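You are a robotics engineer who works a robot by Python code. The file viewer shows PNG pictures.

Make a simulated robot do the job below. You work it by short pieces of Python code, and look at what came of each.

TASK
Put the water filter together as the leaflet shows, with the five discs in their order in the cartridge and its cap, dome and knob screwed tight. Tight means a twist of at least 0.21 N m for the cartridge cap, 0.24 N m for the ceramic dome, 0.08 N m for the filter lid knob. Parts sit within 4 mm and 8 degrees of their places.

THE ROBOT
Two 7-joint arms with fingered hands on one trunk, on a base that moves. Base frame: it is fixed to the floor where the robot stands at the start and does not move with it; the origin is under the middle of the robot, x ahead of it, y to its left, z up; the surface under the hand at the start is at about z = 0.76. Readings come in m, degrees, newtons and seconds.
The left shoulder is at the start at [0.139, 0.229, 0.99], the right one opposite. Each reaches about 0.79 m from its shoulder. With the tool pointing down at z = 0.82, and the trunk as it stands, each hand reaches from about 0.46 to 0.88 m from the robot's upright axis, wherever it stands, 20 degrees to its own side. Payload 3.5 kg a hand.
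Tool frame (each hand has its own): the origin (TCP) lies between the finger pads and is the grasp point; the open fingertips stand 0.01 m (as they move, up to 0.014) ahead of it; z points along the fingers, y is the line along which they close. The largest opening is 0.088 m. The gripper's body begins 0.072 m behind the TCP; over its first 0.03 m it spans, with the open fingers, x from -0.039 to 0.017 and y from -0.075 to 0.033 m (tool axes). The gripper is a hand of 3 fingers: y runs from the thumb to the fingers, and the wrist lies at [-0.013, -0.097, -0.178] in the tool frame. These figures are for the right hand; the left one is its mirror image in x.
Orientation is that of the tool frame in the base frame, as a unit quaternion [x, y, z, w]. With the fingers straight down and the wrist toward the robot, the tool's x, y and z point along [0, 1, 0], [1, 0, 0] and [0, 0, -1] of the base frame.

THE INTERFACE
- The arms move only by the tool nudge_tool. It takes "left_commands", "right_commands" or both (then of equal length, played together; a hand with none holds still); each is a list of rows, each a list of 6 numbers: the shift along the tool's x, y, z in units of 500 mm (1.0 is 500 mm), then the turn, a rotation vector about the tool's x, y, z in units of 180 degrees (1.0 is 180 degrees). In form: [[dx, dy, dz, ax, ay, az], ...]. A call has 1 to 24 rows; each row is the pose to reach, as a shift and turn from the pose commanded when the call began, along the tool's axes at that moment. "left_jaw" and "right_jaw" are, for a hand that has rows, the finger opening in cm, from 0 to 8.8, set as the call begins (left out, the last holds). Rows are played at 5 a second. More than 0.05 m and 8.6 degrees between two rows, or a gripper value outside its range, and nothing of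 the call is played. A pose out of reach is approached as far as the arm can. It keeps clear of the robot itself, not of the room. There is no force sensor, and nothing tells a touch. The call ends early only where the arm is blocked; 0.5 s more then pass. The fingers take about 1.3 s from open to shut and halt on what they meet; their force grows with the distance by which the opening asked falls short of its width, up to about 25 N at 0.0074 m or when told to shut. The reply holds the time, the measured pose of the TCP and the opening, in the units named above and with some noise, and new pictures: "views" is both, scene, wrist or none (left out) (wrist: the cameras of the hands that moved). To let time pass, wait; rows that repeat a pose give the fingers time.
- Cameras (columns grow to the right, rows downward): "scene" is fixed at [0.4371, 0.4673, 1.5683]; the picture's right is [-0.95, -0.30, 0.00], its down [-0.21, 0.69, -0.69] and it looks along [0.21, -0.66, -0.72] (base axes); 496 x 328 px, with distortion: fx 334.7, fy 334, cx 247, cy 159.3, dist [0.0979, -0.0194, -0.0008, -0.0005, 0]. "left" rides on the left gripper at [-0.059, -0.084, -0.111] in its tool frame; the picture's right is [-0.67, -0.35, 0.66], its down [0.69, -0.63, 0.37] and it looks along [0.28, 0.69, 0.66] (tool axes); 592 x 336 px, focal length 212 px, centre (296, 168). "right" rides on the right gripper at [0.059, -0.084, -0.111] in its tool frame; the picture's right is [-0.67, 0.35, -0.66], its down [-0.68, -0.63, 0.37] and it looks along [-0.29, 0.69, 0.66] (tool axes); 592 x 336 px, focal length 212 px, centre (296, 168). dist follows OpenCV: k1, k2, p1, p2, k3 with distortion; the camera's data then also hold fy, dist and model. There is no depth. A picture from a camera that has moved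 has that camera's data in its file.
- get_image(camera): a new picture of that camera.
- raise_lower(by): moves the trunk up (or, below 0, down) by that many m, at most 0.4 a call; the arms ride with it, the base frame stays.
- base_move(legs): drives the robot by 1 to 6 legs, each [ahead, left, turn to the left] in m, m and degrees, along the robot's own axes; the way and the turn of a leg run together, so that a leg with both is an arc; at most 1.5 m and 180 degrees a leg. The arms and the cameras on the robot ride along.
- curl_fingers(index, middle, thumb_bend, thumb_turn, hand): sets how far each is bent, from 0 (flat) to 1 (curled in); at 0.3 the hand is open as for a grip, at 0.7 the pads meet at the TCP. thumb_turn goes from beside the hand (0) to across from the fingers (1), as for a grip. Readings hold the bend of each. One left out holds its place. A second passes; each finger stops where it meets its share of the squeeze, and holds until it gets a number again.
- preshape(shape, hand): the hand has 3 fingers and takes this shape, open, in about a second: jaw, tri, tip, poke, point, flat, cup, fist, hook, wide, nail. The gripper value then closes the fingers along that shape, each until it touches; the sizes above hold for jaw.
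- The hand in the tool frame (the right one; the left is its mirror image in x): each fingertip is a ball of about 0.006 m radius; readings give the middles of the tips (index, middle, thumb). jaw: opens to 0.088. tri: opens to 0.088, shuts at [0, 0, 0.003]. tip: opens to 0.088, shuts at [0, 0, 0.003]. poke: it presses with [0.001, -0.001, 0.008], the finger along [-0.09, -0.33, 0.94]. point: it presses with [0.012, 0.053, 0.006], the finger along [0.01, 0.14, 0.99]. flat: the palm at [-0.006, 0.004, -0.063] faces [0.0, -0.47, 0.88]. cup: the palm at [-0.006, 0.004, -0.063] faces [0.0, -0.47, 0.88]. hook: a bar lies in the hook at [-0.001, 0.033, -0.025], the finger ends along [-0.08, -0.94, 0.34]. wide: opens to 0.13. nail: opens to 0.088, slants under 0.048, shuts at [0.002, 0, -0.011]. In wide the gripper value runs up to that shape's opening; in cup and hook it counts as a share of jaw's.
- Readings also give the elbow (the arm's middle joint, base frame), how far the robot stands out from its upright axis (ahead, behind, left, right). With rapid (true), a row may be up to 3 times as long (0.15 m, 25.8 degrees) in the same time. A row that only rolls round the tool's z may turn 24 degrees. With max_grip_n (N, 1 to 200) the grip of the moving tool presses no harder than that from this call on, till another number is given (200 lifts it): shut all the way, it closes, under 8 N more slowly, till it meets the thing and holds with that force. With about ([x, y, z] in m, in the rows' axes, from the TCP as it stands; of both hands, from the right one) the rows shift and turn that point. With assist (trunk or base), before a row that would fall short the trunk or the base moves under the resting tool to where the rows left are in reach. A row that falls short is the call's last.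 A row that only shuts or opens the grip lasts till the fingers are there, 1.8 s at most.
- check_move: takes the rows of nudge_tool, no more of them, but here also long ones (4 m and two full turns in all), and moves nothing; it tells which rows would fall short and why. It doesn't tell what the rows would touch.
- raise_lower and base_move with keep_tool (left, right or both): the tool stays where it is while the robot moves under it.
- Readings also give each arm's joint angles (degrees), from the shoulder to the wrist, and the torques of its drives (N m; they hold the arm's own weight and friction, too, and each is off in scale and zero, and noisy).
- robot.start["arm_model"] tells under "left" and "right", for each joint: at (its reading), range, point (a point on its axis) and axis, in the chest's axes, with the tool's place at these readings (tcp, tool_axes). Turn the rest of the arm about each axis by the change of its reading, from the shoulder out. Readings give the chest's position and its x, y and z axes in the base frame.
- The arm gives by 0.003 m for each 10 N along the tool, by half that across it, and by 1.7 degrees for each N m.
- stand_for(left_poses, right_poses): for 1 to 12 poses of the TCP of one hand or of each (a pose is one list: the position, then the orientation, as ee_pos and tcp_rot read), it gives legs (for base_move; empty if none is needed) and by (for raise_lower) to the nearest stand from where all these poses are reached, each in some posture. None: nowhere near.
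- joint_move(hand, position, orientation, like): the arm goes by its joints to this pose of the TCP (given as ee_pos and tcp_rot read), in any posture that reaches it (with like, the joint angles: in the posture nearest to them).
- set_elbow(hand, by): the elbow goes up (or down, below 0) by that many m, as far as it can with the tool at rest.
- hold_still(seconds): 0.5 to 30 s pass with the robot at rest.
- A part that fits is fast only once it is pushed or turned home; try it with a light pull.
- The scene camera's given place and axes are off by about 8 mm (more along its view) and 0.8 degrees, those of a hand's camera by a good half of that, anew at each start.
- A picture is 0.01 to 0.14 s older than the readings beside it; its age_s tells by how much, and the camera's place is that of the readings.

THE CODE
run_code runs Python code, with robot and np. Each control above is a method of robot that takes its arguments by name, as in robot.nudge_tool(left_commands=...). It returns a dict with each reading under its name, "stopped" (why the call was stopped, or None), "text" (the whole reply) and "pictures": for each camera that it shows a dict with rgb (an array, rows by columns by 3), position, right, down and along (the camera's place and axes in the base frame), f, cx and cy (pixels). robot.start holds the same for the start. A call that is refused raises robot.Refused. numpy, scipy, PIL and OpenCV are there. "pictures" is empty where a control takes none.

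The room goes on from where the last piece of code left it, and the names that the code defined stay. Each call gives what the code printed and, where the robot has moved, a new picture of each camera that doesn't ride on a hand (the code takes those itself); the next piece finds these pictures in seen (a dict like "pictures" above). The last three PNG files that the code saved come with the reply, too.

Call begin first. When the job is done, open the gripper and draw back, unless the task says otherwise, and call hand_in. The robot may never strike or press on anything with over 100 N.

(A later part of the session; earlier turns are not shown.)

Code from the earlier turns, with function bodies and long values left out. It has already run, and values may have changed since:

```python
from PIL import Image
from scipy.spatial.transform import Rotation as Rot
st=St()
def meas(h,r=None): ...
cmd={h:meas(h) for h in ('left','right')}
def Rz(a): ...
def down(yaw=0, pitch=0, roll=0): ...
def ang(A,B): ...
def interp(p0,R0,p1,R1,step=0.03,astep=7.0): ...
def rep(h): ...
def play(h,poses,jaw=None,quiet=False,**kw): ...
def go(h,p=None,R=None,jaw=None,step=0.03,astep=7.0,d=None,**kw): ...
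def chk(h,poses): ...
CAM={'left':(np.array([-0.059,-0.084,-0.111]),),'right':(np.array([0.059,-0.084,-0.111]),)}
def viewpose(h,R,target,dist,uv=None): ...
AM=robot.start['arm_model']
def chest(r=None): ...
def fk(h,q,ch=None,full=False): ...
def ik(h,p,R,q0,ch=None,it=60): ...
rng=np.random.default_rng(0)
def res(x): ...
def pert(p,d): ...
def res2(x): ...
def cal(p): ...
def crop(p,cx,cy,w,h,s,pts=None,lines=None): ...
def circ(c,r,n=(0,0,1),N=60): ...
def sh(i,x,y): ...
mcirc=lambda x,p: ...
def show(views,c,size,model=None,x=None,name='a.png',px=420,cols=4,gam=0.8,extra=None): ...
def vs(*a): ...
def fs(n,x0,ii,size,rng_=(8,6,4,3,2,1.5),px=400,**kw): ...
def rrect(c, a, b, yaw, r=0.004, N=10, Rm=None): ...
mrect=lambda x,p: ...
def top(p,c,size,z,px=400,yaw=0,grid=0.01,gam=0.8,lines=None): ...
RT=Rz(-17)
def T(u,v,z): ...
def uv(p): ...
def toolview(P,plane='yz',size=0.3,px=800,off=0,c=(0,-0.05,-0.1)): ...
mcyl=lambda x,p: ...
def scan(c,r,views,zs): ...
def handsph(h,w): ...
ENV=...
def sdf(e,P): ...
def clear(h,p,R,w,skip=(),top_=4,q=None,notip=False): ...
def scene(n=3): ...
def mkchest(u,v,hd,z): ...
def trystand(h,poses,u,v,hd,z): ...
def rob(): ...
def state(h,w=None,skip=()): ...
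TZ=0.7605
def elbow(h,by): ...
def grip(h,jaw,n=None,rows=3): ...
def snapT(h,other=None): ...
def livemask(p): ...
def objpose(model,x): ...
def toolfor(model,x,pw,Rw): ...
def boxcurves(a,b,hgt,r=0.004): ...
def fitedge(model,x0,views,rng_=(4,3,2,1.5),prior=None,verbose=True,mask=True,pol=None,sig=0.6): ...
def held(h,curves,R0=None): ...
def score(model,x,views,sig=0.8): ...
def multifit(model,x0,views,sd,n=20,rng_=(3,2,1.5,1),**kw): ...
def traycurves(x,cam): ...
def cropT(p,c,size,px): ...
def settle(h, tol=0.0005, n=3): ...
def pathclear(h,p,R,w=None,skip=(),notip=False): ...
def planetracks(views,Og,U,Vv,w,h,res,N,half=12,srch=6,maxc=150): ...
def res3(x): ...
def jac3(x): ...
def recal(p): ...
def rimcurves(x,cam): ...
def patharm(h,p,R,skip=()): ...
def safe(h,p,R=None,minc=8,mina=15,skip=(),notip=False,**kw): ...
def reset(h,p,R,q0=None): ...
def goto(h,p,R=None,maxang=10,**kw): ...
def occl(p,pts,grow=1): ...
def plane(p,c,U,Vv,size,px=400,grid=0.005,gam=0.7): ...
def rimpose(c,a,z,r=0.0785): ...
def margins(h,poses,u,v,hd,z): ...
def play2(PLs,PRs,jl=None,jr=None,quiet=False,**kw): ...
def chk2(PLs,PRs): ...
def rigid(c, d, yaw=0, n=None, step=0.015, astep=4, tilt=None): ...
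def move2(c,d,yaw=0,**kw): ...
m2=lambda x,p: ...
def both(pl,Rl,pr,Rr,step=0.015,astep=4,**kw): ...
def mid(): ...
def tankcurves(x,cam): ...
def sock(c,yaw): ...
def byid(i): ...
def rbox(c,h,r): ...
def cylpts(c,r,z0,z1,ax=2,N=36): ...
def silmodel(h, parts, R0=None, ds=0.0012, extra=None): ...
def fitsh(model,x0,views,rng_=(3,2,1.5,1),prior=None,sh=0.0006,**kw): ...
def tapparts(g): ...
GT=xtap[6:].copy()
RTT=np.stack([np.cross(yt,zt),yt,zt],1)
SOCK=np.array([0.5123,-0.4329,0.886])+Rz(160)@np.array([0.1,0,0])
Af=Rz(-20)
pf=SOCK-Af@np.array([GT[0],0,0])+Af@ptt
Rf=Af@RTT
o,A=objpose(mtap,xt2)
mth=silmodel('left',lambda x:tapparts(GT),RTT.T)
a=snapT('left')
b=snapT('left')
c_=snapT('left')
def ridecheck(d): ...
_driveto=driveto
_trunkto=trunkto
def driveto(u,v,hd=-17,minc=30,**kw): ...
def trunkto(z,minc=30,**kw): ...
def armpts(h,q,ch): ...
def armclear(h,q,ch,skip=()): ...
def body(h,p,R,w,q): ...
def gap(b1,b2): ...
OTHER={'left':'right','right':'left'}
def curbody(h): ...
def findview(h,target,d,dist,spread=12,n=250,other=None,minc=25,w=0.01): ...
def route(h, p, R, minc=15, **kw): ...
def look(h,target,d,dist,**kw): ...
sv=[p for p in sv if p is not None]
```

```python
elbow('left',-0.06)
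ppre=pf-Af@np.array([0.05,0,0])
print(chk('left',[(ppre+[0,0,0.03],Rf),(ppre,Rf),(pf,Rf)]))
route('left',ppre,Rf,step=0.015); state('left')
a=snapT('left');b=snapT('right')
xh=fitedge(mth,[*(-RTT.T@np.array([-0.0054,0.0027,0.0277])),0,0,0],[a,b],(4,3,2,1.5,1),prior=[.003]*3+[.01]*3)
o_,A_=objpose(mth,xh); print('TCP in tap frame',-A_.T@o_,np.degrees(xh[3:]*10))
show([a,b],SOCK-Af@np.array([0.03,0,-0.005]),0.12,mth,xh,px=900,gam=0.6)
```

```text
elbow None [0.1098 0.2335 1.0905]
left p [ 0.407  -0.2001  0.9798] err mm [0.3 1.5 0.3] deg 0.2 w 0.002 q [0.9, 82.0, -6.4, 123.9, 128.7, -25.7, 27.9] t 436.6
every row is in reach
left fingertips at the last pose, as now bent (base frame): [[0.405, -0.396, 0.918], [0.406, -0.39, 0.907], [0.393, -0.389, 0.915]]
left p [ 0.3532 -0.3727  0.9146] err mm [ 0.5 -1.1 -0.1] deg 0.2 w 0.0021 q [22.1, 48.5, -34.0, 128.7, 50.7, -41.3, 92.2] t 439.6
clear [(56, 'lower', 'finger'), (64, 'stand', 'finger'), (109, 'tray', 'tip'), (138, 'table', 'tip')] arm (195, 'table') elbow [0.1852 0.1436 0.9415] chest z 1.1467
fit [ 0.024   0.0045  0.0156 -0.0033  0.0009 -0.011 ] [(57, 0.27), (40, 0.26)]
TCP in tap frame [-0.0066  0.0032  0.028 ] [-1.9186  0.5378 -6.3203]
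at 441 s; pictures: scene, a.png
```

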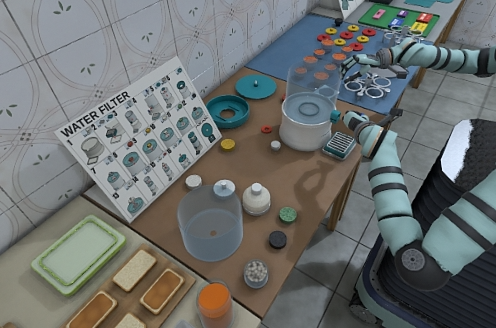

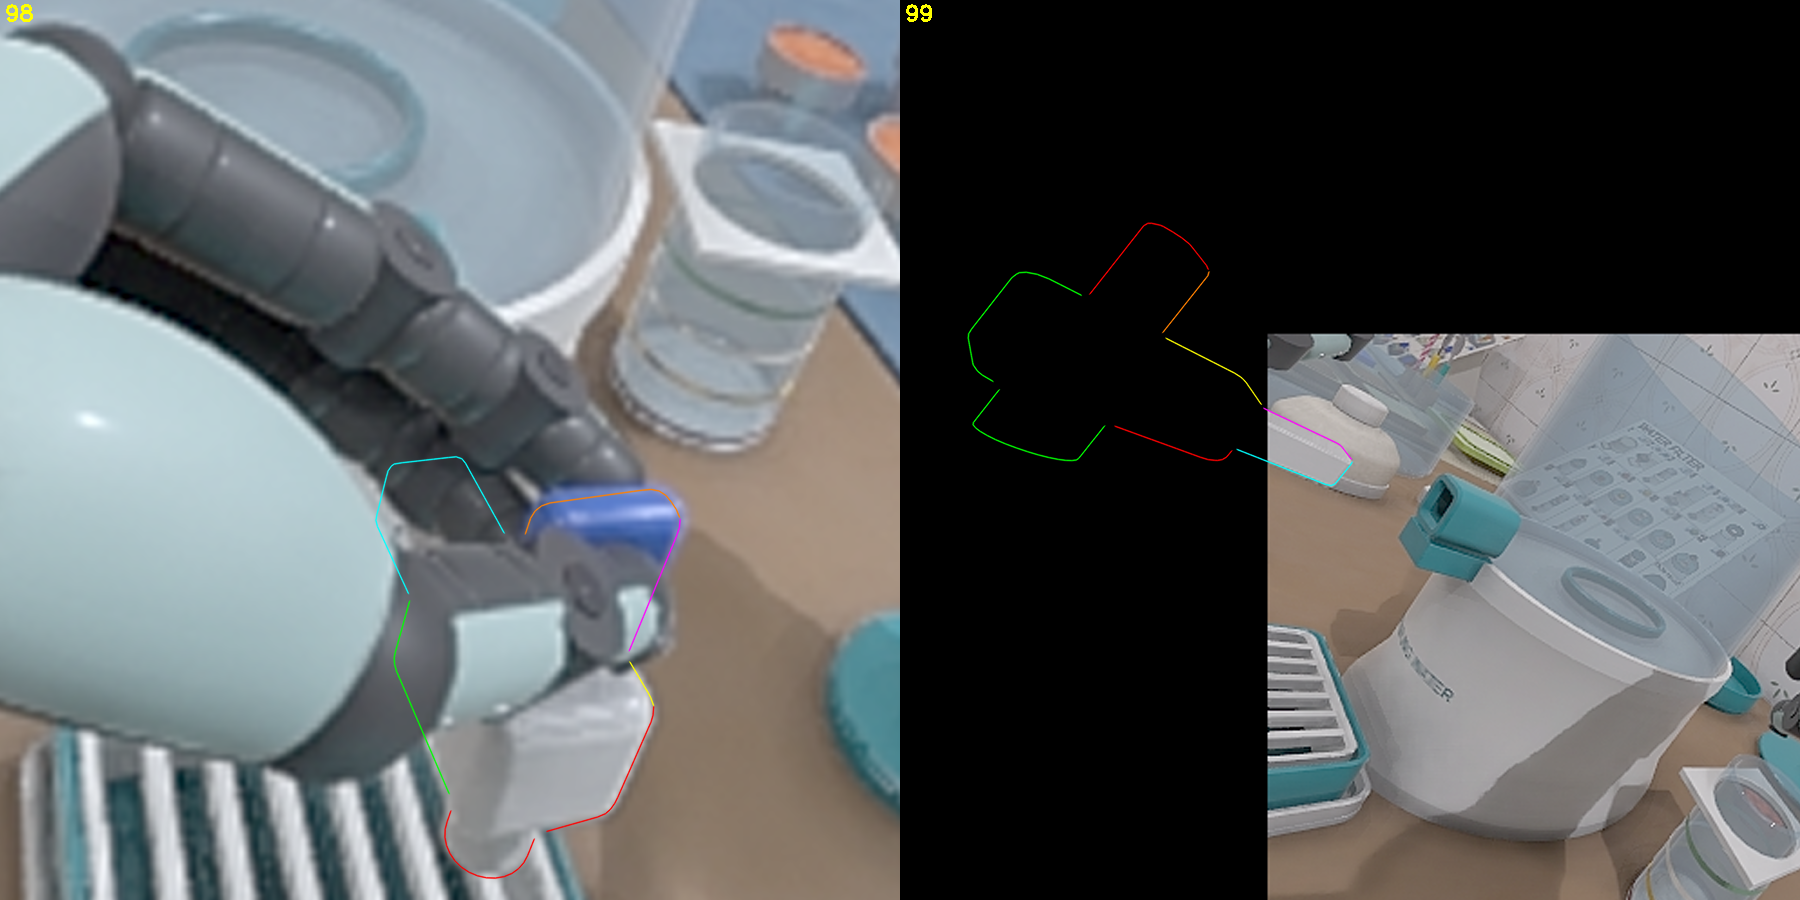

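```python
def findview(h,target,d,dist,spread=12,n=250,other=None,minc=25,w=0.01,pxr=((410,480),(110,230))):
    d=np.array(d,float);d/=np.linalg.norm(d); c_,M_=CAM[h]; q0=np.array(st.r[h+'_joint angles'],float); rg=np.array(AM[h]['range']); best=[]; ob=other or curbody(OTHER[h]); ch=chest()
    for i in range(n):
        dd=d+rng.normal(size=3)*np.radians(spread)/2; dd/=np.linalg.norm(dd)
        px=(rng.uniform(*pxr[0]),rng.uniform(*pxr[1])); px=px if h=='left' else (592-px[0],px[1])
        r_=M_@np.array([(px[0]-296)/211.6,(px[1]-168)/211.6,1]); r_/=np.linalg.norm(r_)
        Rc=cmd[h][1]; ax=np.cross(Rc@r_,dd); R=Rot.from_rotvec(ax/np.linalg.norm(ax)*np.arccos(np.clip((Rc@r_)@dd,-1,1))).as_matrix()@Rc
        R=Rot.from_rotvec(dd*np.radians(rng.uniform(-90,90))).as_matrix()@R
        p=np.array(target)-dist*dd-R@c_; cl=clear(h,p,R,w,top_=1)[0][0]
        if cl<minc: continue
        q,e=ik(h,p,R,q0,ch,30)
        if e>1e-3 or q[5]>-12: continue
        mg_=np.minimum(q-rg[:,0],rg[:,1]-q).min(); ac=armclear(h,q,ch)[0]; g=gap(body(h,p,R,w,q),ob)*1000
        if mg_<8 or ac<40 or g<35: continue
        best.append((min(mg_,25)+min(cl,50)*0.2+min(g,70)*0.2-np.degrees(np.arccos(dd@d))*1.0-ang(R,Rc)*0.08,p,R,q,cl,g))
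    if not best: print('no view'); return None
    b_=max(best,key=lambda x:x[0]); print('view',uv(b_[1]),b_[3].round(),'clear',b_[4],'gap',round(b_[5])); return b_[1],b_[2]
go('left',d=Af@np.array([0.018,0,0]),step=0.006)
tg=SOCK-Af@np.array([0.015,0,0])
s1=look('right',tg,T(0.15,1,-0.2),0.22); vside=cmd['right']
s2=look('right',tg,T(0.2,0.6,-1),0.23); vtop=cmd['right']
sv=[p for p in (s1,s2) if p is not None]
show(sv,tg,0.1,mth,xh,px=900,gam=0.7)
```

```text
left p [ 0.3712 -0.3783  0.9152] err mm [ 1.6 -0.5  0.5] deg 0.2 w 0.0021 q [25.1, 48.6, -34.8, 125.4, 53.0, -39.8, 90.6] t 441.6
view [ 0.4765 -0.3635  0.8214] [ 26.  38. -33.  93. 114. -51.  52.] clear 32 gap 123
right p [ 0.3481 -0.4877  0.8223] err mm [-1.3 -0.7  0.9] deg 0.3 w 0.0084 q [25.8, 39.2, -34.1, 94.5, 113.7, -49.2, 52.5] t 444.7
view [ 0.4807 -0.3886  0.9296] [ 65.  56. -54. 120.  91. -92. 133.] clear 87 gap 115
right p [ 0.3451 -0.5119  0.9304] err mm [-1.   0.2  0.8] deg 0.1 w 0.0084 q [64.7, 56.2, -54.1, 121.8, 90.9, -92.9, 134.0] t 447.3
at 448 s; pictures: scene, a.png
```

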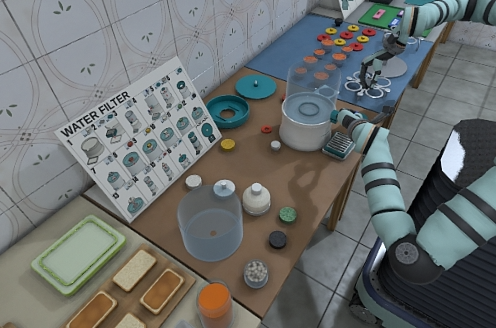

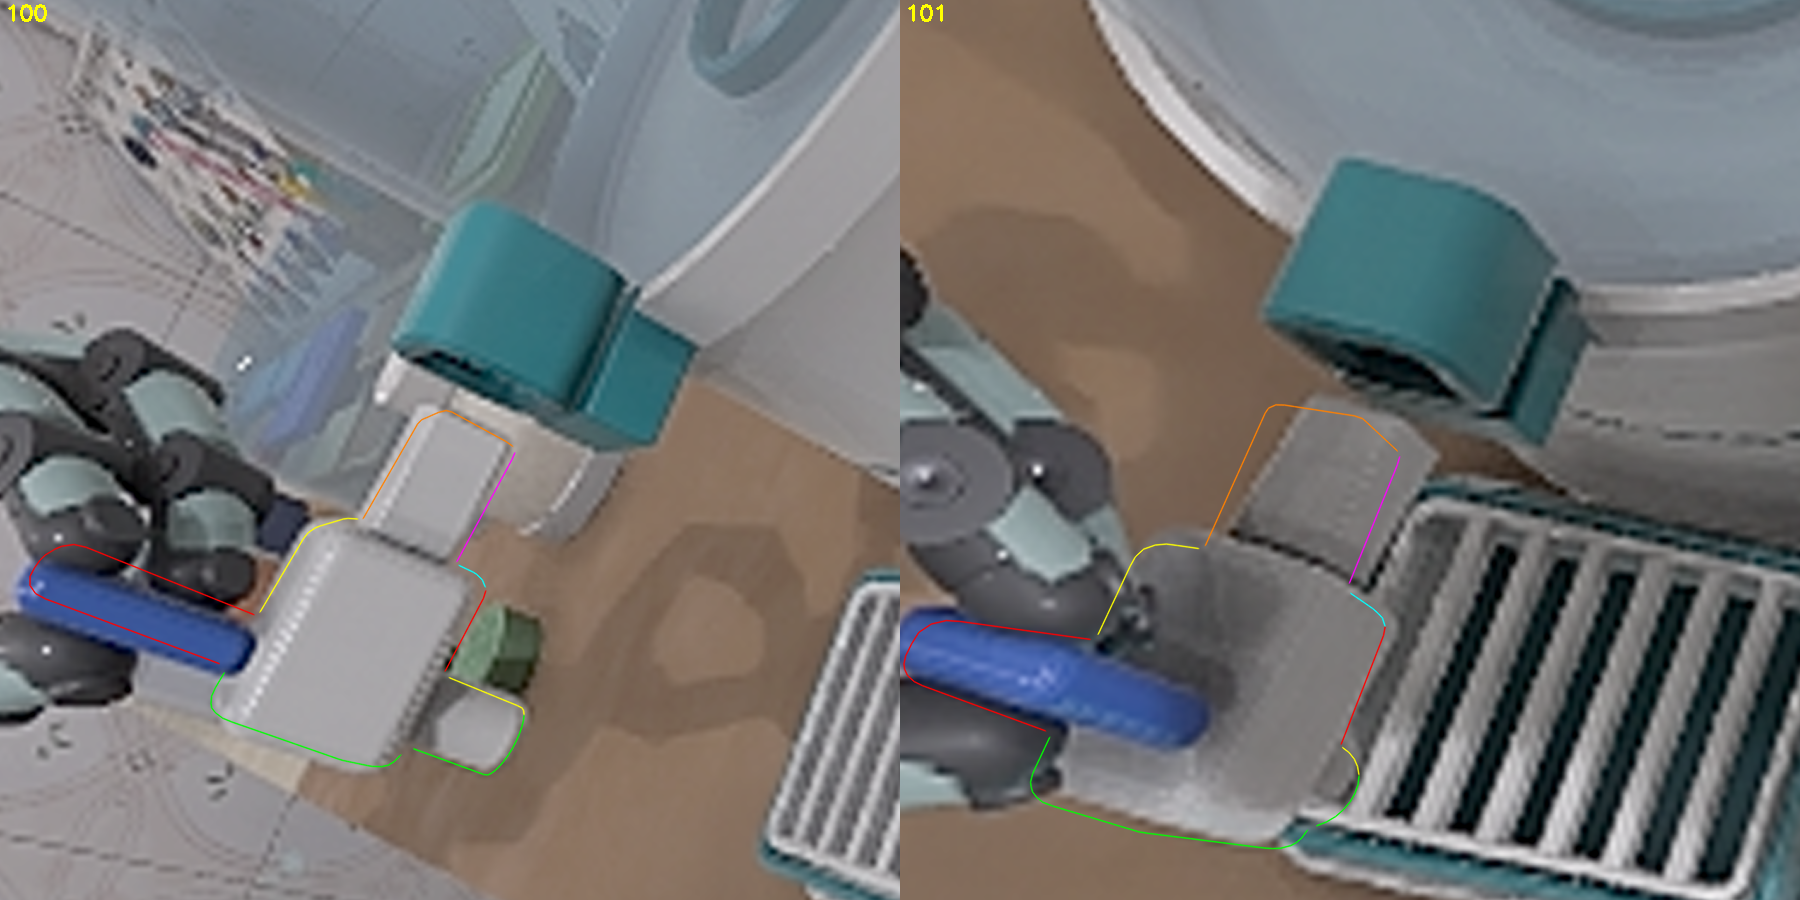

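```python
def extr(prof,x0,x1): return np.vstack([np.c_[np.full(len(prof),x_),prof] for x_ in (x0,x1)])
def sockparts(x):
    hw,L,kz,kw_=x[6:10]; r=0.005; t=np.linspace(0,np.pi/2,5)
    prof=np.vstack([np.c_[sy*(hw-r+r*np.cos(t)),sz*(hw-r+r*np.sin(t))] for sy in (-1,1) for sz in (-1,1)])
    return [extr(prof,0,L),extr(np.array([[sy*kw_,z] for sy in (-1,1) for z in (-hw-0.0005,-kz)]),0,0.015)]
msk=silmodel(None,sockparts,Rz(-20))
def joint(ms,ns):
    def m(x,p):
        xr=getattr(m,'xref',None); out=[];i=0
        for mm,n in zip(ms,ns):
            mm.xref=None if xr is None else xr[i:i+n]; out+=mm(x[i:i+n],p); mm.xref=None; i+=n
        return out
    return m
xsk=fitsh(msk,[*(SOCK-Af@np.array([0.003,0,0])),0,0,0,0.0118,0.023,0.025,0.0115],sv+[recal(dict(id=97,**{k:v for k,v in b.items() if k in('T','tips','mask')}))],(6,4,3,2,1.5,1),prior=[.005]*3+[1e-4,1e-4,.003]+[.002]*4)
xh=multifit(mth,np.r_[xh[:3],0,0,-0.005],sv,np.array([.001]*3+[.005]*3),8,(5,3,2,1.5,1),prior=[.003]*3+[.02]*3)
mj=joint([mth,msk],[6,10])
def relfit(sv):
    global xh,xsk
    x=fitsh(mj,np.r_[xh,xsk],sv,(3,2,1.5,1),prior=[.003]*3+[.01]*3+[.002]*3+[1e-4,1e-4,.003]+[1e-4]*4); xh,xsk=x[:6],x[6:]
    t,R=sv[-1]['T']['left']; o_,A_=objpose(mth,xh); so,sA=objpose(msk,xsk)
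    tip=t+R@(o_+A_@np.array([GT[0]+GT[3],0,0])); rel=sA.T@(tip-so); rr=np.degrees(Rot.from_matrix(sA.T@R@A_).as_rotvec())
    print('plug tip in socket frame mm',np.round(rel*1000,1),'turn',rr.round(1),'socket',so,'yaw',-20+np.degrees(xsk[5]*10)); return tip,rel,rr,sA
tip,rel,rr,sA=relfit(sv)
show(sv,tg,0.1,fitsh.m,fitsh.x,px=900,gam=0.7)
```

```text
fit [ 0.4153 -0.3985  0.8866  0.0001  0.      0.0019  0.0115  0.0222  0.0238  0.0114] shifts [[-0.1, 0.1, -0.1], [0.1, 0.8, 0.2], [0.0, -0.9, -0.1]] score 0.0379
0.036 [ 0.0231  0.0051  0.0152  0.0083 -0.0083 -0.001 ]
0.0359 [ 0.0231  0.0051  0.0152  0.0083 -0.0082 -0.001 ]
0.0359 [ 0.0231  0.0051  0.0152  0.0083 -0.0082 -0.001 ]
0.0359 [ 0.0231  0.0051  0.0152  0.0082 -0.0082 -0.0011]
fit [ 0.0228  0.005   0.016   0.0092 -0.0073  0.0008  0.4152 -0.3985  0.8866  0.0001  0.      0.002   0.0115  0.0221  0.0238  0.0114] shifts [[-0.8, -1.0, 0.3], [0.8, 0.9, -0.3]] score 0.0370
plug tip in socket frame mm [-8.3 -2.3  0.3] turn [-4.4  2.1 -5.7] socket [ 0.4152 -0.3985  0.8866] yaw -18.85077063466799
at 448 s; pictures: a.png
```

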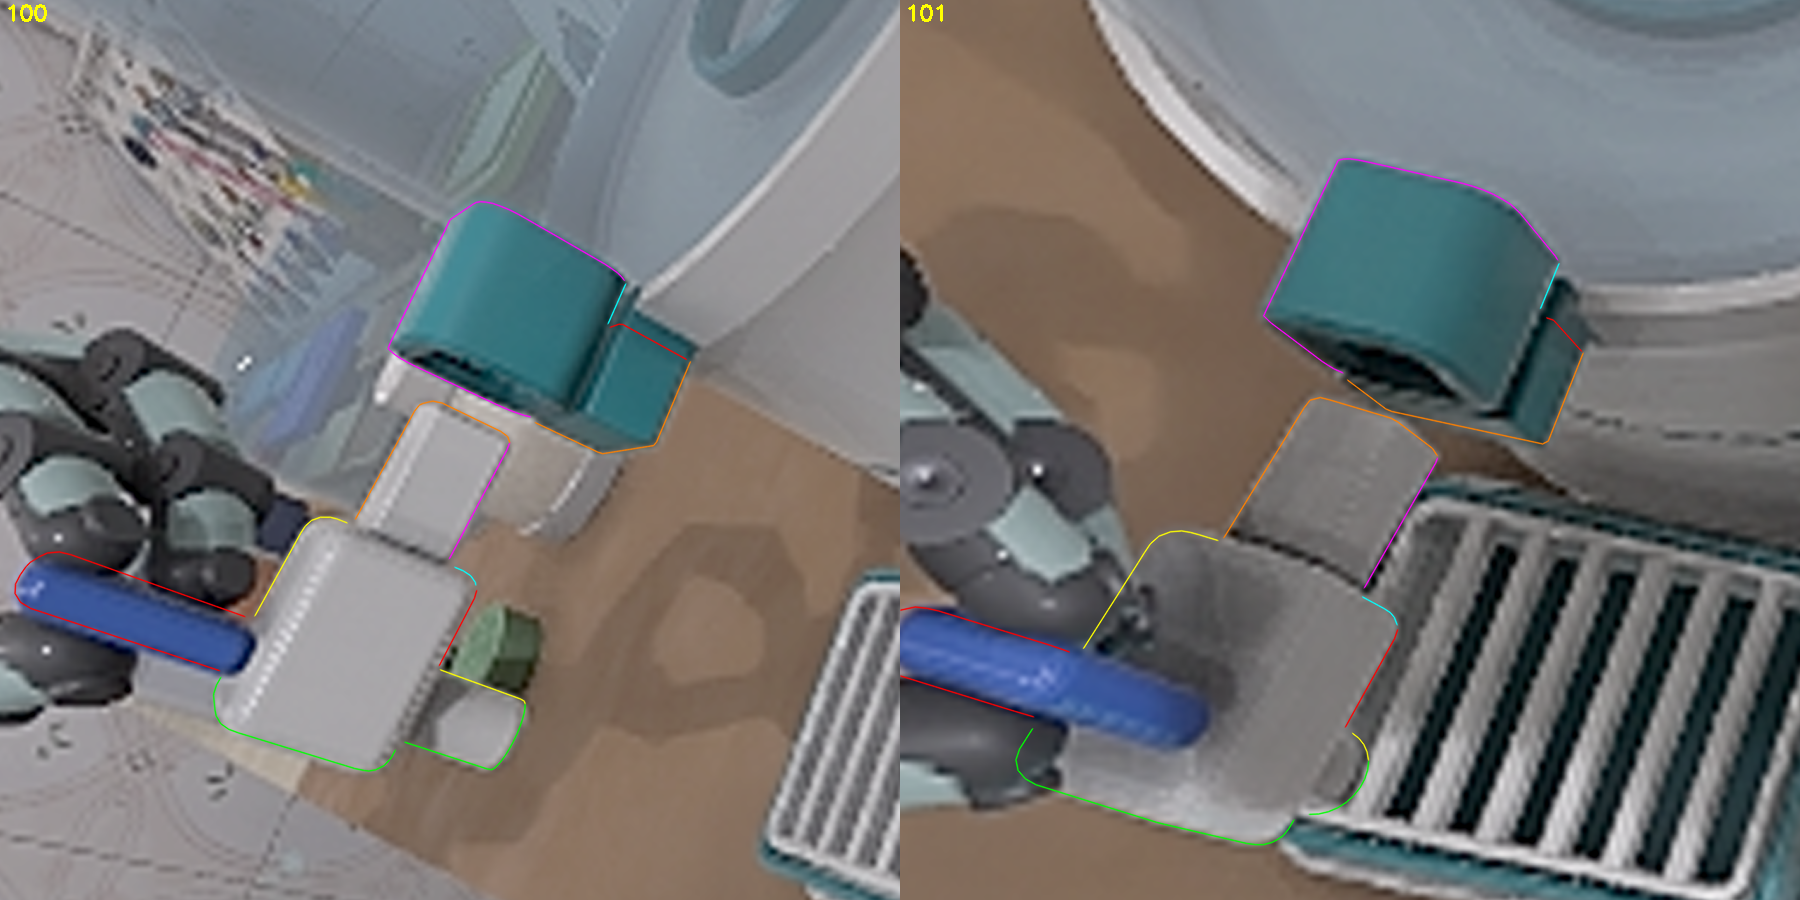

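```python
def correct(h,pivot,rotw,dw,**kw):
    p,R=cmd[h]; Q=Rot.from_rotvec(np.radians(rotw)).as_matrix(); pm=meas(h)[0]
    assert np.linalg.norm(rotw)<15 and np.linalg.norm(dw)<0.03
    return go(h,p+(pivot+Q@(pm-pivot)-pm)+dw,Q@R,**kw)
correct('left',tip,-(sA@rr),sA@(np.array([-0.004,0,0])-rel),step=0.003,astep=3)
s2=snapT('right')
route('right',*vside); s1=snapT('right'); sv=[s2,s1]
tip,rel,rr,sA=relfit(sv); state('left')
show(sv,tg,0.1,fitsh.m,fitsh.x,px=900,gam=0.7)
```

```text
left p [ 0.3718 -0.3827  0.9151] err mm [ 0.7 -0.2  1.9] deg 0.4 w 0.0017 q [22.4, 42.1, -32.4, 128.9, 42.5, -52.1, 98.4] t 448.7
right p [ 0.3498 -0.4874  0.8222] err mm [ 0.4 -0.4  0.8] deg 0.1 w 0.0084 q [26.5, 39.7, -35.5, 94.1, 114.3, -47.9, 51.7] t 451.8
fit [ 0.0228  0.0044  0.0164  0.0074 -0.0153 -0.0062  0.4159 -0.3982  0.8854  0.0002  0.      0.0025  0.0115  0.0221  0.0239  0.0114] shifts [[0.8, 1.2, -0.3], [-0.8, -1.2, 0.2]] score 0.0364
plug tip in socket frame mm [-4.4  0.5 -0.6] turn [-4.4  2.7  2.5] socket [ 0.4159 -0.3982  0.8854] yaw -18.595137753271807
clear [(38, 'lower', 'finger'), (54, 'stand', 'tip'), (109, 'tray', 'tip'), (138, 'table', 'tip')] arm (193, 'table') elbow [0.1909 0.1175 0.9242] chest z 1.1478
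at 452 s; pictures: scene, a.png
```

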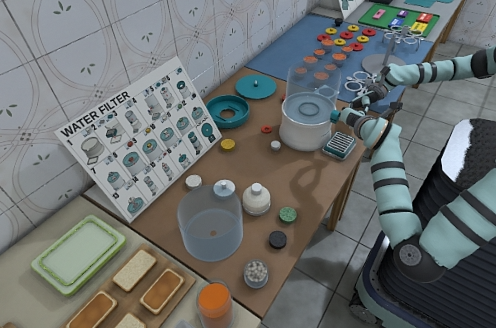

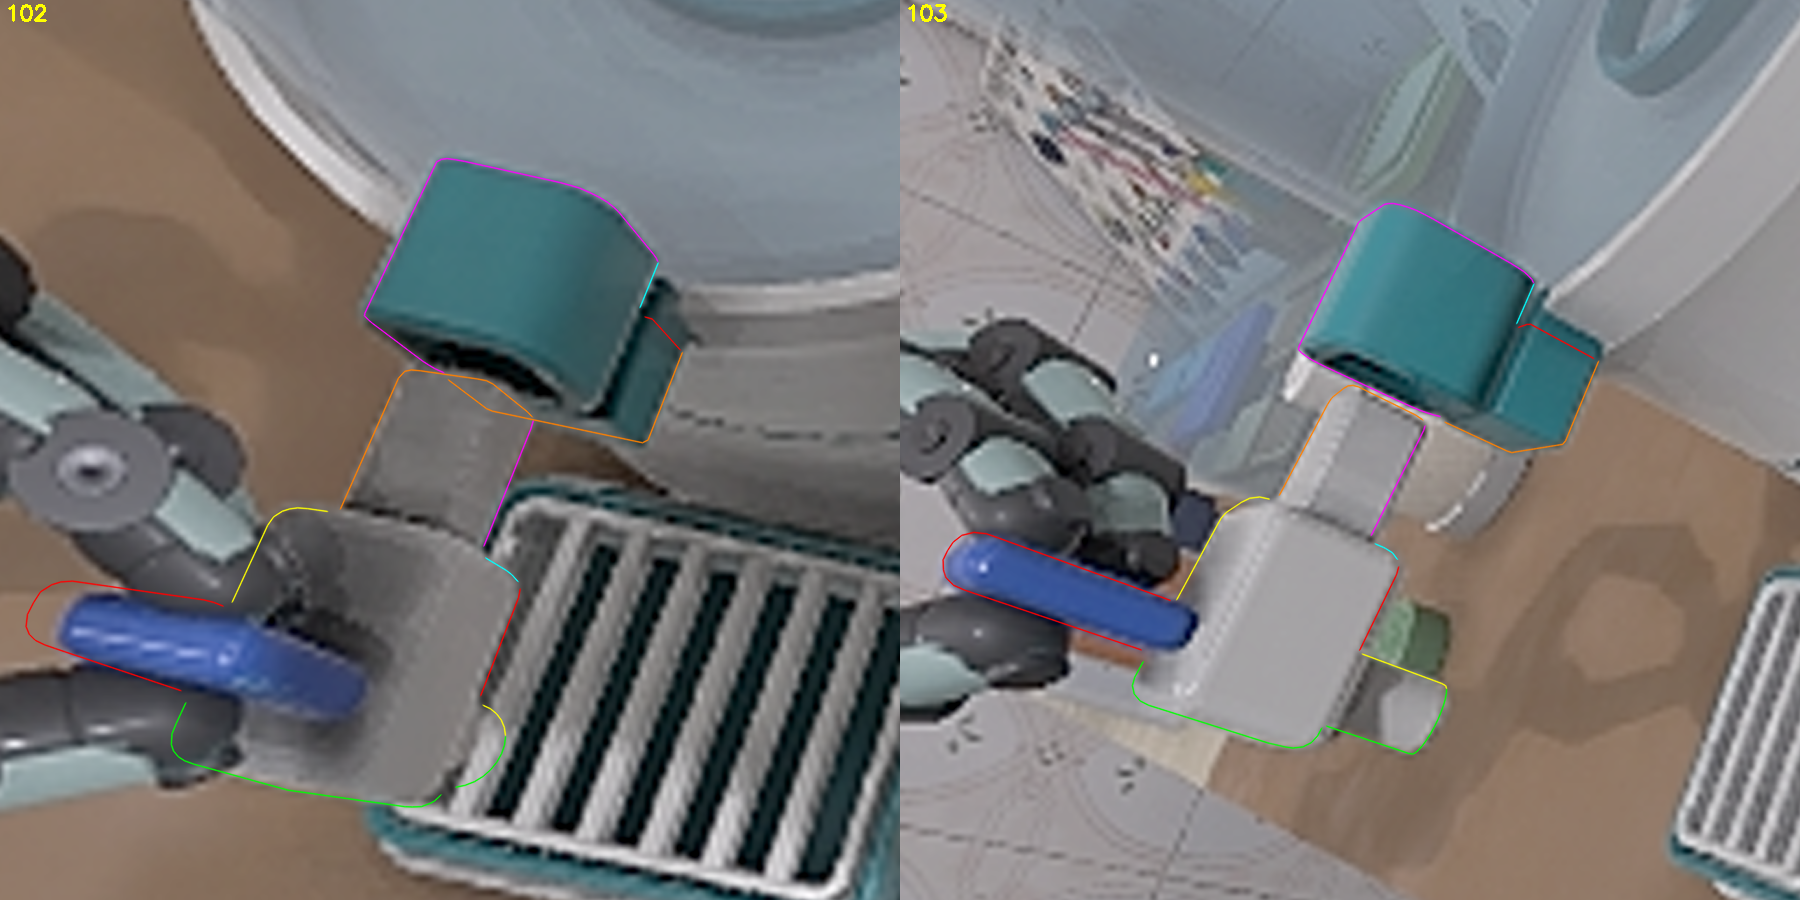

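```python
res=[]
xh0=xh.copy();xsk0=xsk.copy()
for dr in (-0.012,-0.006,0,0.006,0.012):
    o_,A_=objpose(mth,xh0); Q=Rot.from_rotvec(A_[:,0]*dr*10).as_matrix(); xh=np.r_[xh0[:3],Rot.from_matrix(Q@A_@mth.R0.T).as_rotvec()/10]; xsk=xsk0.copy()
    out=relfit(sv); res.append((score(fitsh.m,fitsh.x,sv),xh.copy(),xsk.copy(),out,fitsh.m,fitsh.x))
s_,xh,xsk,(tip,rel,rr,sA),m_,x_=max(res,key=lambda r:r[0])
show(sv,tg,0.1,m_,x_,px=900,gam=0.7)
```

```text
fit [ 0.0199  0.0045  0.0184  0.0034 -0.0224 -0.0089  0.4149 -0.3994  0.8864  0.0002  0.      0.0015  0.0114  0.022   0.0239  0.0113] shifts [[1.0, 1.8, 0.3], [-1.1, -2.0, -0.2]] score 0.0353
plug tip in socket frame mm [-3.7  0.3 -0.6] turn [-8.5  2.7  5.8] socket [ 0.4149 -0.3994  0.8864] yaw -19.124460021313006
fit [ 0.0223  0.0046  0.0174  0.0034 -0.014  -0.0089  0.4163 -0.3978  0.885   0.0002  0.      0.0025  0.0116  0.0221  0.024   0.0114] shifts [[0.7, 1.0, -0.5], [-0.7, -1.0, 0.4]] score 0.0364
plug tip in socket frame mm [-4.5  0.7 -0.6] turn [-3.7  3.   5.3] socket [ 0.4163 -0.3978  0.885 ] yaw -18.54098840947258
fit [ 0.0231  0.0045  0.017   0.0037 -0.0139 -0.0084  0.417  -0.3969  0.8842  0.0002  0.      0.0031  0.0116  0.0221  0.024   0.0114] shifts [[0.7, 0.6, -0.8], [-0.6, -0.5, 0.7]] score 0.0367
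plug tip in socket frame mm [-5.   0.3 -0.1] turn [-3.6  2.8  4.7] socket [ 0.417  -0.3969  0.8842] yaw -18.242682559101105
fit [ 0.0225  0.0045  0.0175  0.0031 -0.0128 -0.0087  0.4165 -0.3975  0.8847  0.0002  0.      0.0025  0.0116  0.0222  0.0241  0.0114] shifts [[0.8, 1.0, -0.7], [-0.7, -0.9, 0.6]] score 0.0366
plug tip in socket frame mm [-4.7  0.5 -0.4] turn [-3.   2.8  5.4] socket [ 0.4165 -0.3975  0.8847] yaw -18.548552390879188
fit [ 0.0222  0.0045  0.0176  0.003  -0.0126 -0.009   0.4163 -0.3977  0.885   0.0002  0.      0.0024  0.0116  0.0221  0.024   0.0114] shifts [[0.8, 1.0, -0.5], [-0.7, -1.0, 0.5]] score 0.0365
plug tip in socket frame mm [-4.5  0.6 -0.5] turn [-2.9  2.9  5.6] socket [ 0.4163 -0.3977  0.885 ] yaw -18.62833851394614
at 452 s; pictures: a.png
```

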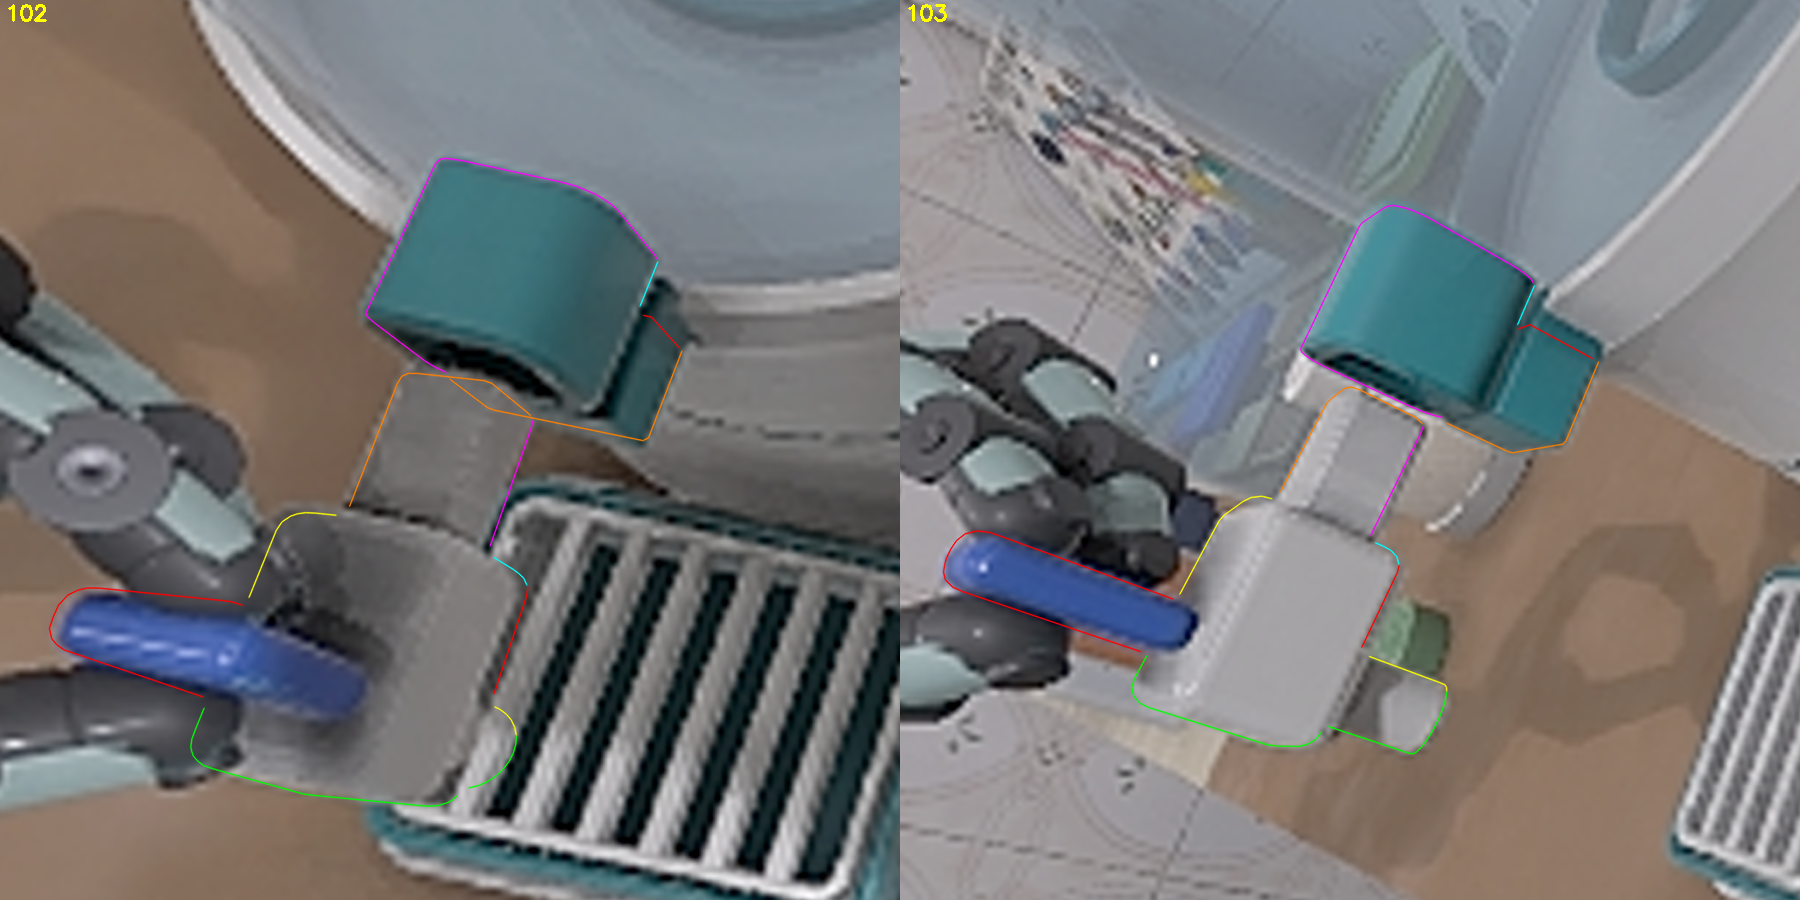

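```python
correct('left',tip,sA@np.array([2,-2.7,-2.5]),sA@np.array([0,-0.0004,0.0005]),step=0.003,astep=3)
AX=Rz(-19)@np.array([1.,0,0]); ims=[snapT('right')]
for k in range(3):
    go('left',d=AX*0.0045,step=0.0012); ims.append(snapT('right'))
show(ims,tg,0.1,px=600,gam=0.7,cols=2,extra=msk(xsk,ims[0]))
```

```text
left p [ 0.3707 -0.3819  0.9124] err mm [ 0.9 -0.2  0.8] deg 0.4 w 0.0024 q [23.0, 43.5, -33.6, 128.4, 42.2, -49.6, 94.8] t 453.2
left p [ 0.3756 -0.3838  0.9116] err mm [ 1.5 -0.7 -0. ] deg 0.4 w 0.0024 q [23.7, 43.4, -33.7, 127.5, 42.6, -49.2, 94.4] t 454.7
left p [ 0.3798 -0.3839  0.9122] err mm [1.5 0.7 0.6] deg 0.4 w 0.0024 q [24.3, 43.4, -33.8, 126.7, 43.1, -48.9, 94.2] t 456.5
left p [ 0.3814 -0.3864  0.9147] err mm [-1.2 -0.3  3.1] deg 0.5 w 0.0024 q [25.1, 43.4, -33.9, 125.9, 43.7, -48.6, 93.9] t 458.1
at 459 s; pictures: scene, a.png
```

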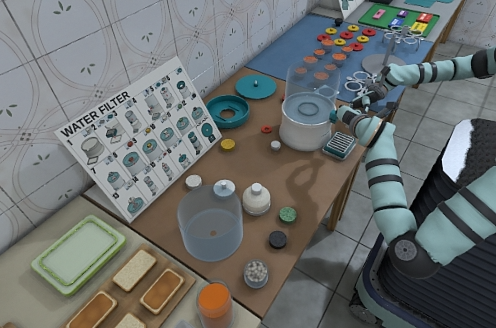

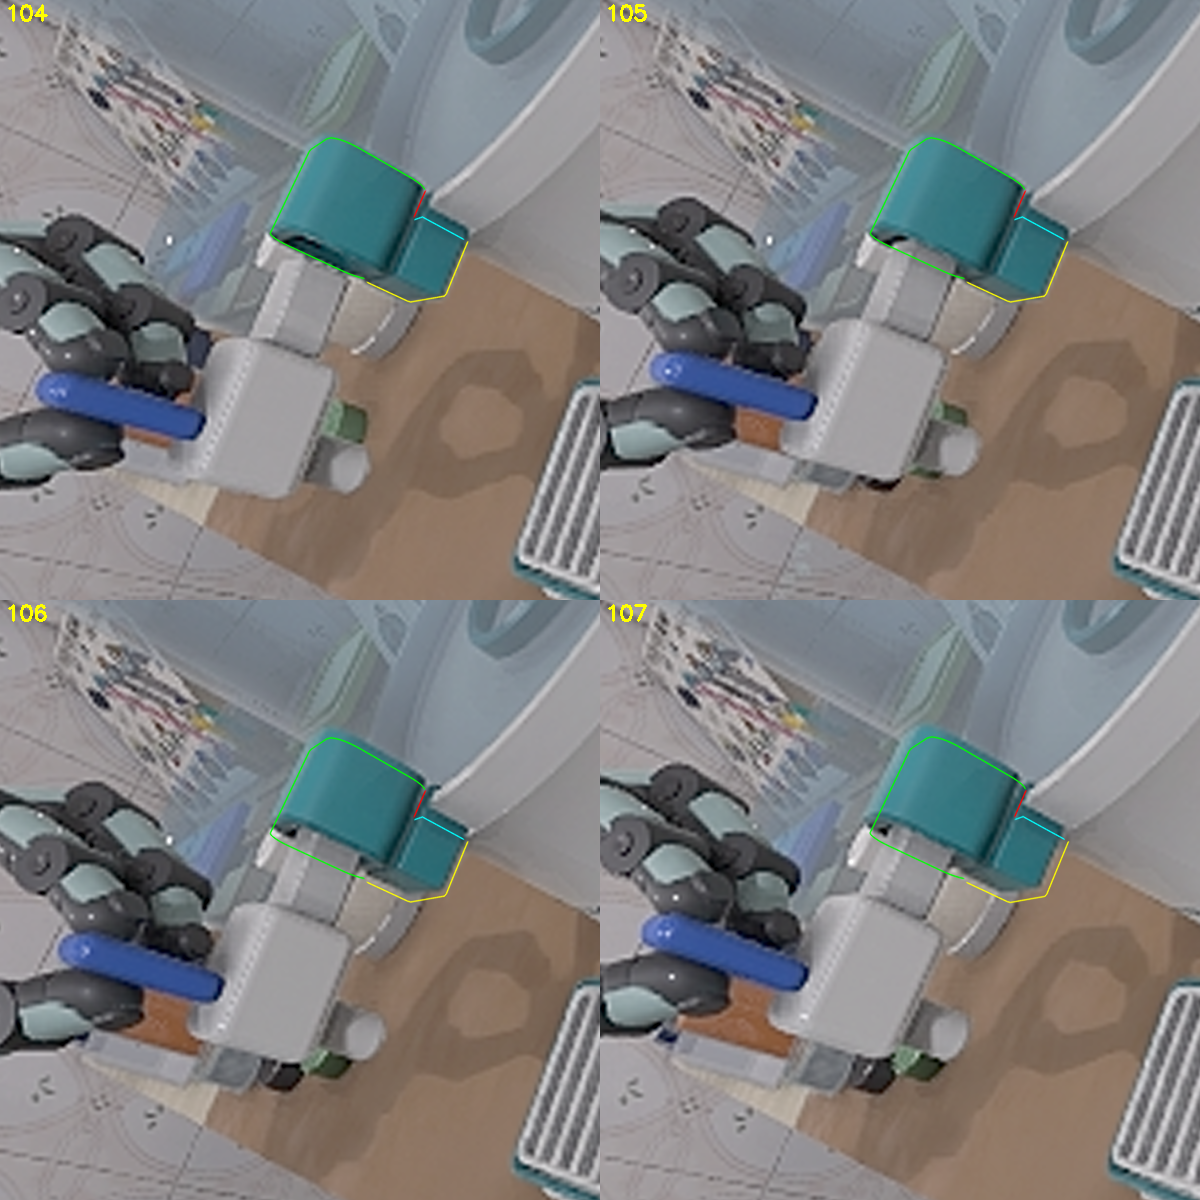

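```python
go('left',d=-AX*0.003,step=0.0012)
s1=snapT('right')
route('right',*vtop); s2=snapT('right'); sv=[s1,s2]
xsk[:3]+=AX*0.0025
tip,rel,rr,sA=relfit(sv)
c0_=xsk[:3]-AX*0.008
def face(p,n,c,size=0.06,px=880): 
    return plane(p,c,AX,np.array([0,0,-1.]) if n=='side' else -np.cross([0,0,1.],AX),size,px,grid=0.005)
Image.fromarray(np.hstack([face(s1,'side',xsk[:3]+Rz(-19)@np.array([0,-0.006,0])),face(s2,'top',xsk[:3]+[0,0,0.006])])).save('a.png')
show(sv,xsk[:3]-AX*0.01,0.08,fitsh.m,fitsh.x,px=880,gam=0.7,name='b.png')
```

```text
left p [ 0.3803 -0.385   0.9112] err mm [ 0.5  0.1 -0.4] deg 0.4 w 0.0023 q [24.6, 43.6, -33.9, 126.2, 43.4, -47.7, 93.3] t 459.5
right p [ 0.3446 -0.5122  0.9298] err mm [-1.5 -0.1  0.2] deg 0.1 w 0.0084 q [66.2, 57.1, -56.5, 121.8, 90.5, -90.7, 133.8] t 462.5
fit [ 0.024   0.0054  0.016   0.0068 -0.0047 -0.0036  0.4175 -0.398   0.8837  0.0002  0.      0.003   0.0117  0.0222  0.0241  0.0113] shifts [[-0.1, 0.1, 0.4], [-0.0, -0.1, -0.4]] score 0.0343
plug tip in socket frame mm [ 4.7  0.5 -0. ] turn [ 3.  -1.4 -0.8] socket [ 0.4175 -0.398   0.8837] yaw -18.29344003591747
at 463 s; pictures: scene, a.png, b.png
```

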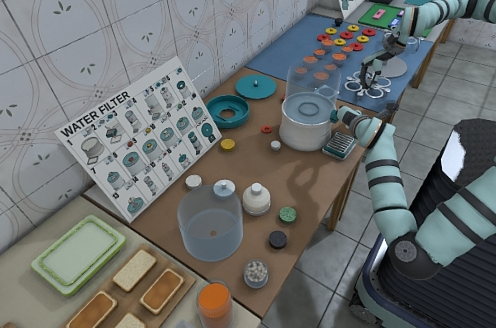

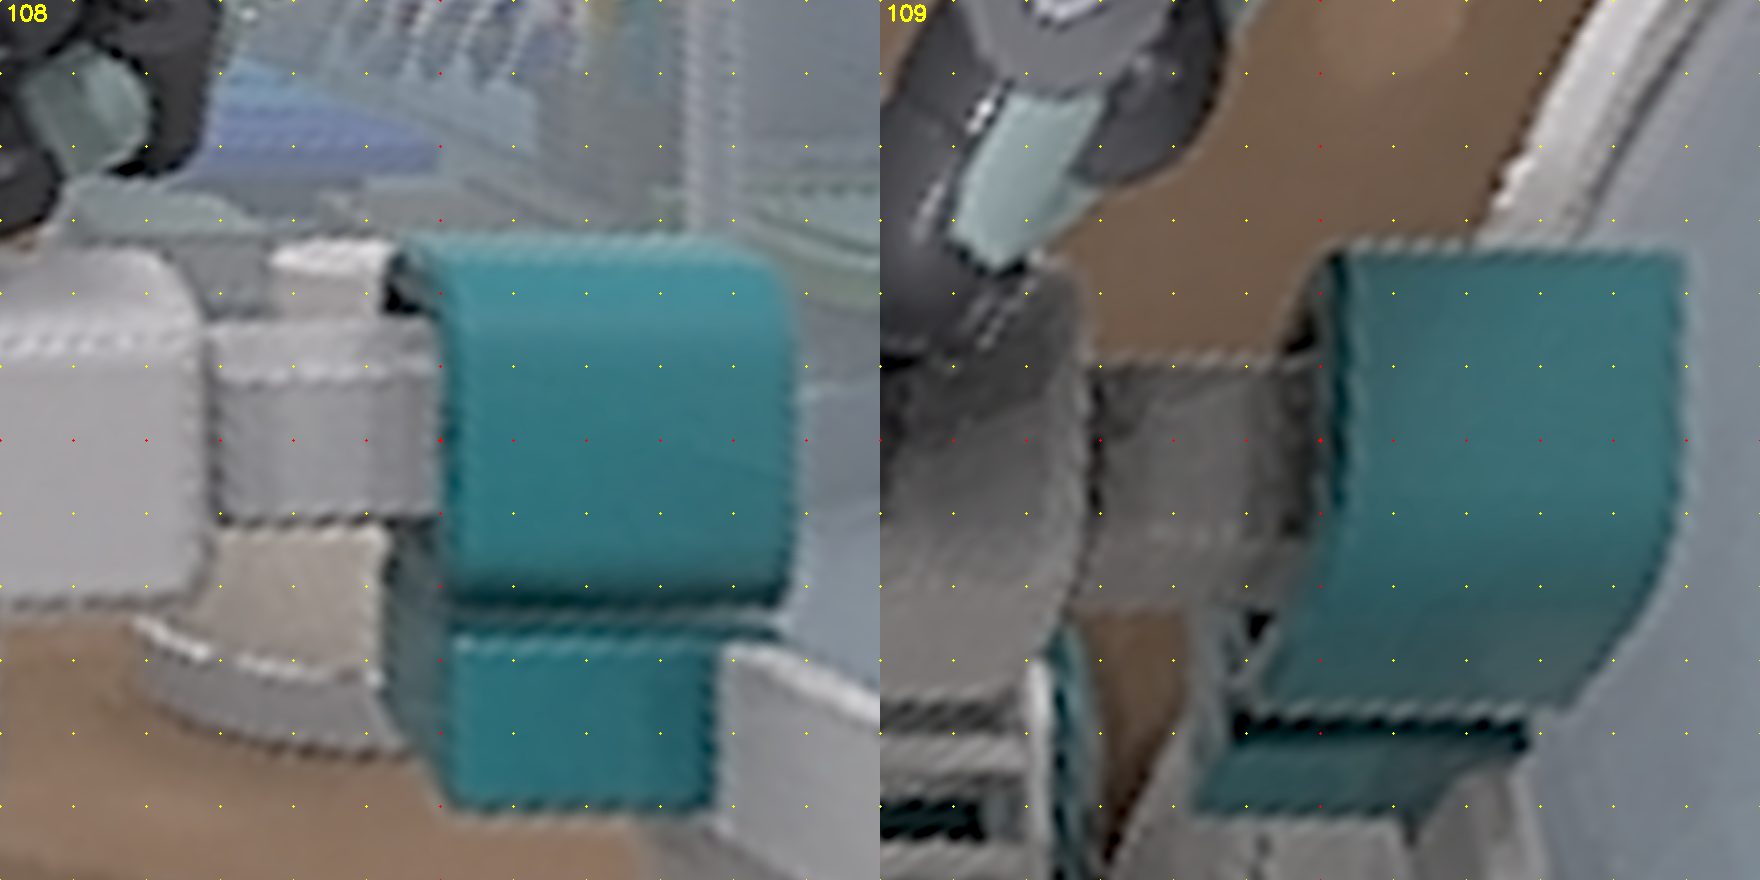

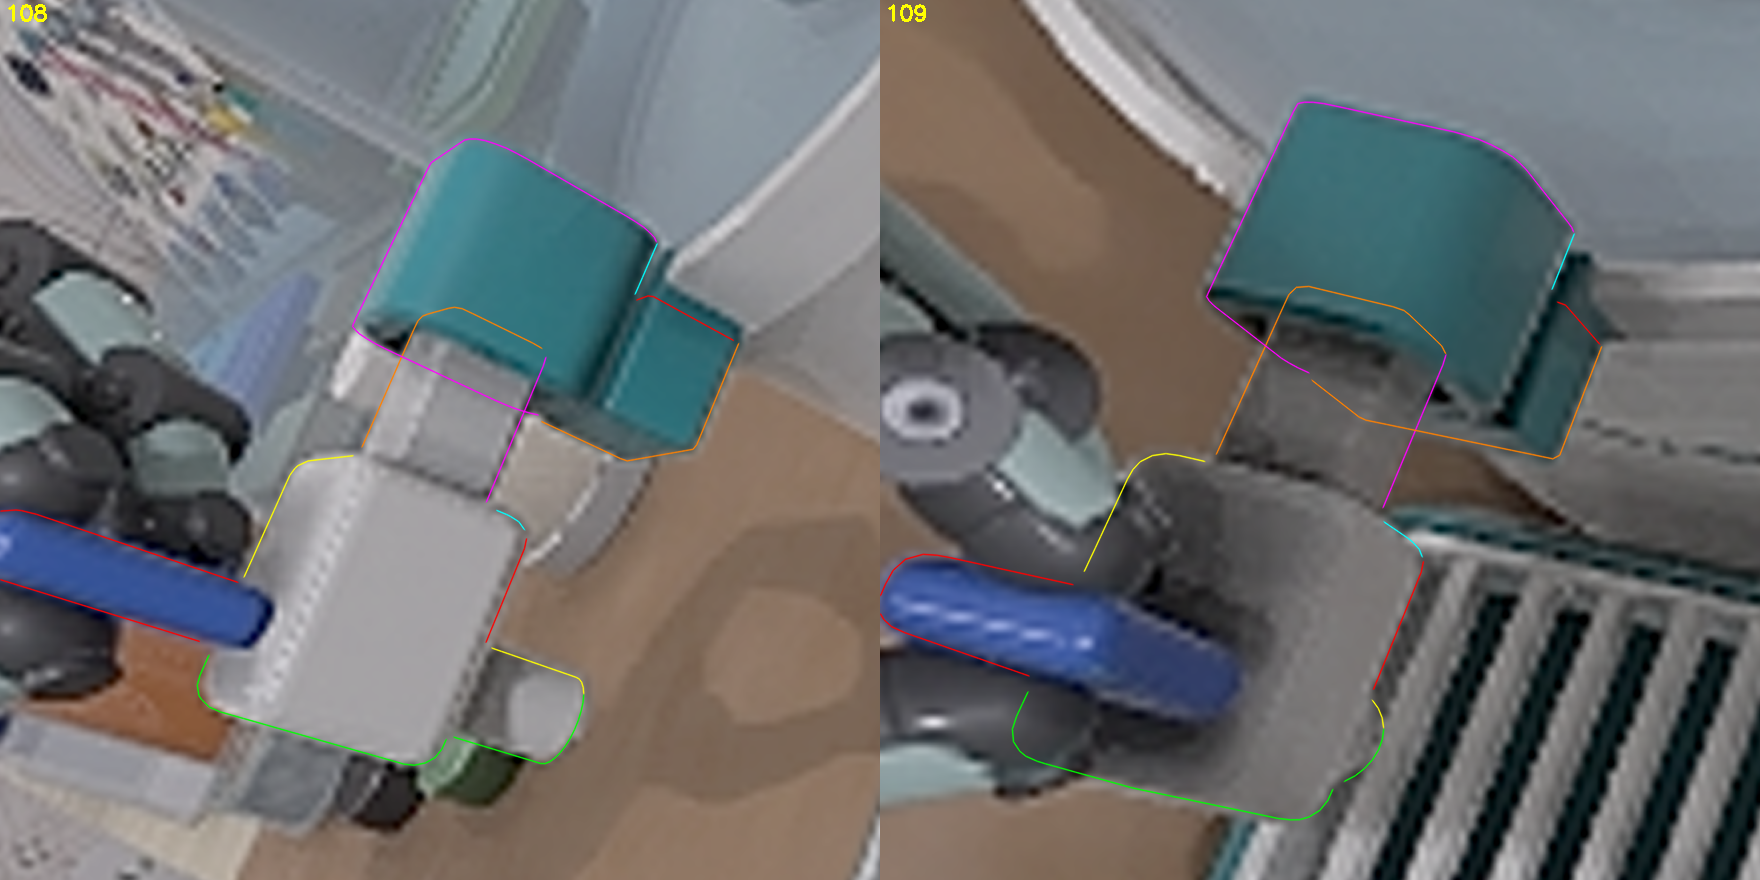

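```python
def wiggle(h,pivot,d,amp=(3,1.5,1.5),tr=0.0004,n=16,frame=np.eye(3)):
    p,R=cmd[h]; P=[]
    for i in range(1,n+1):
        s_=np.sin(np.pi*i/n)**0.5 if i<n else 0
        rv=np.radians([amp[0]*np.sin(2*np.pi*i/8),amp[1]*np.sin(2*np.pi*i/5.3),amp[2]*np.cos(2*np.pi*i/5.3)])*s_
        Q=Rot.from_rotvec(frame@rv).as_matrix()
        P.append((pivot+Q@(p-pivot)+np.array(d)*min(1,i/(n*0.7))+frame@np.array([0,np.cos(2*np.pi*i/6),np.sin(2*np.pi*i/6)])*tr*s_,Q@R))
    return play(h,P)
correct('left',tip,sA@np.array([-2.5,1,0.5]),sA@np.array([0,-0.0004,-0.0003]),step=0.003,astep=3)
i0=snapT('right')
wiggle('left',tip,AX*0.003,frame=sA)
i1=snapT('right')
def topv(p): return plane(p,xsk[:3]+[0,0,0.006],AX,-np.cross([0,0,1.],AX),0.08,800,grid=0.005)
Image.fromarray(np.hstack([topv(i0),topv(i1)])).save('a.png')
```

```text
left p [ 0.3807 -0.3855  0.9127] err mm [ 0.3 -0.7  0.7] deg 0.1 w 0.0024 q [24.0, 43.4, -33.4, 125.7, 44.2, -46.3, 93.6] t 463.6
left p [ 0.3839 -0.3862  0.9112] err mm [ 0.7 -0.4 -0.8] deg 0.4 w 0.0028 q [24.4, 43.7, -33.8, 125.3, 43.2, -45.3, 94.2] t 467.7
at 468 s; pictures: scene, a.png
```

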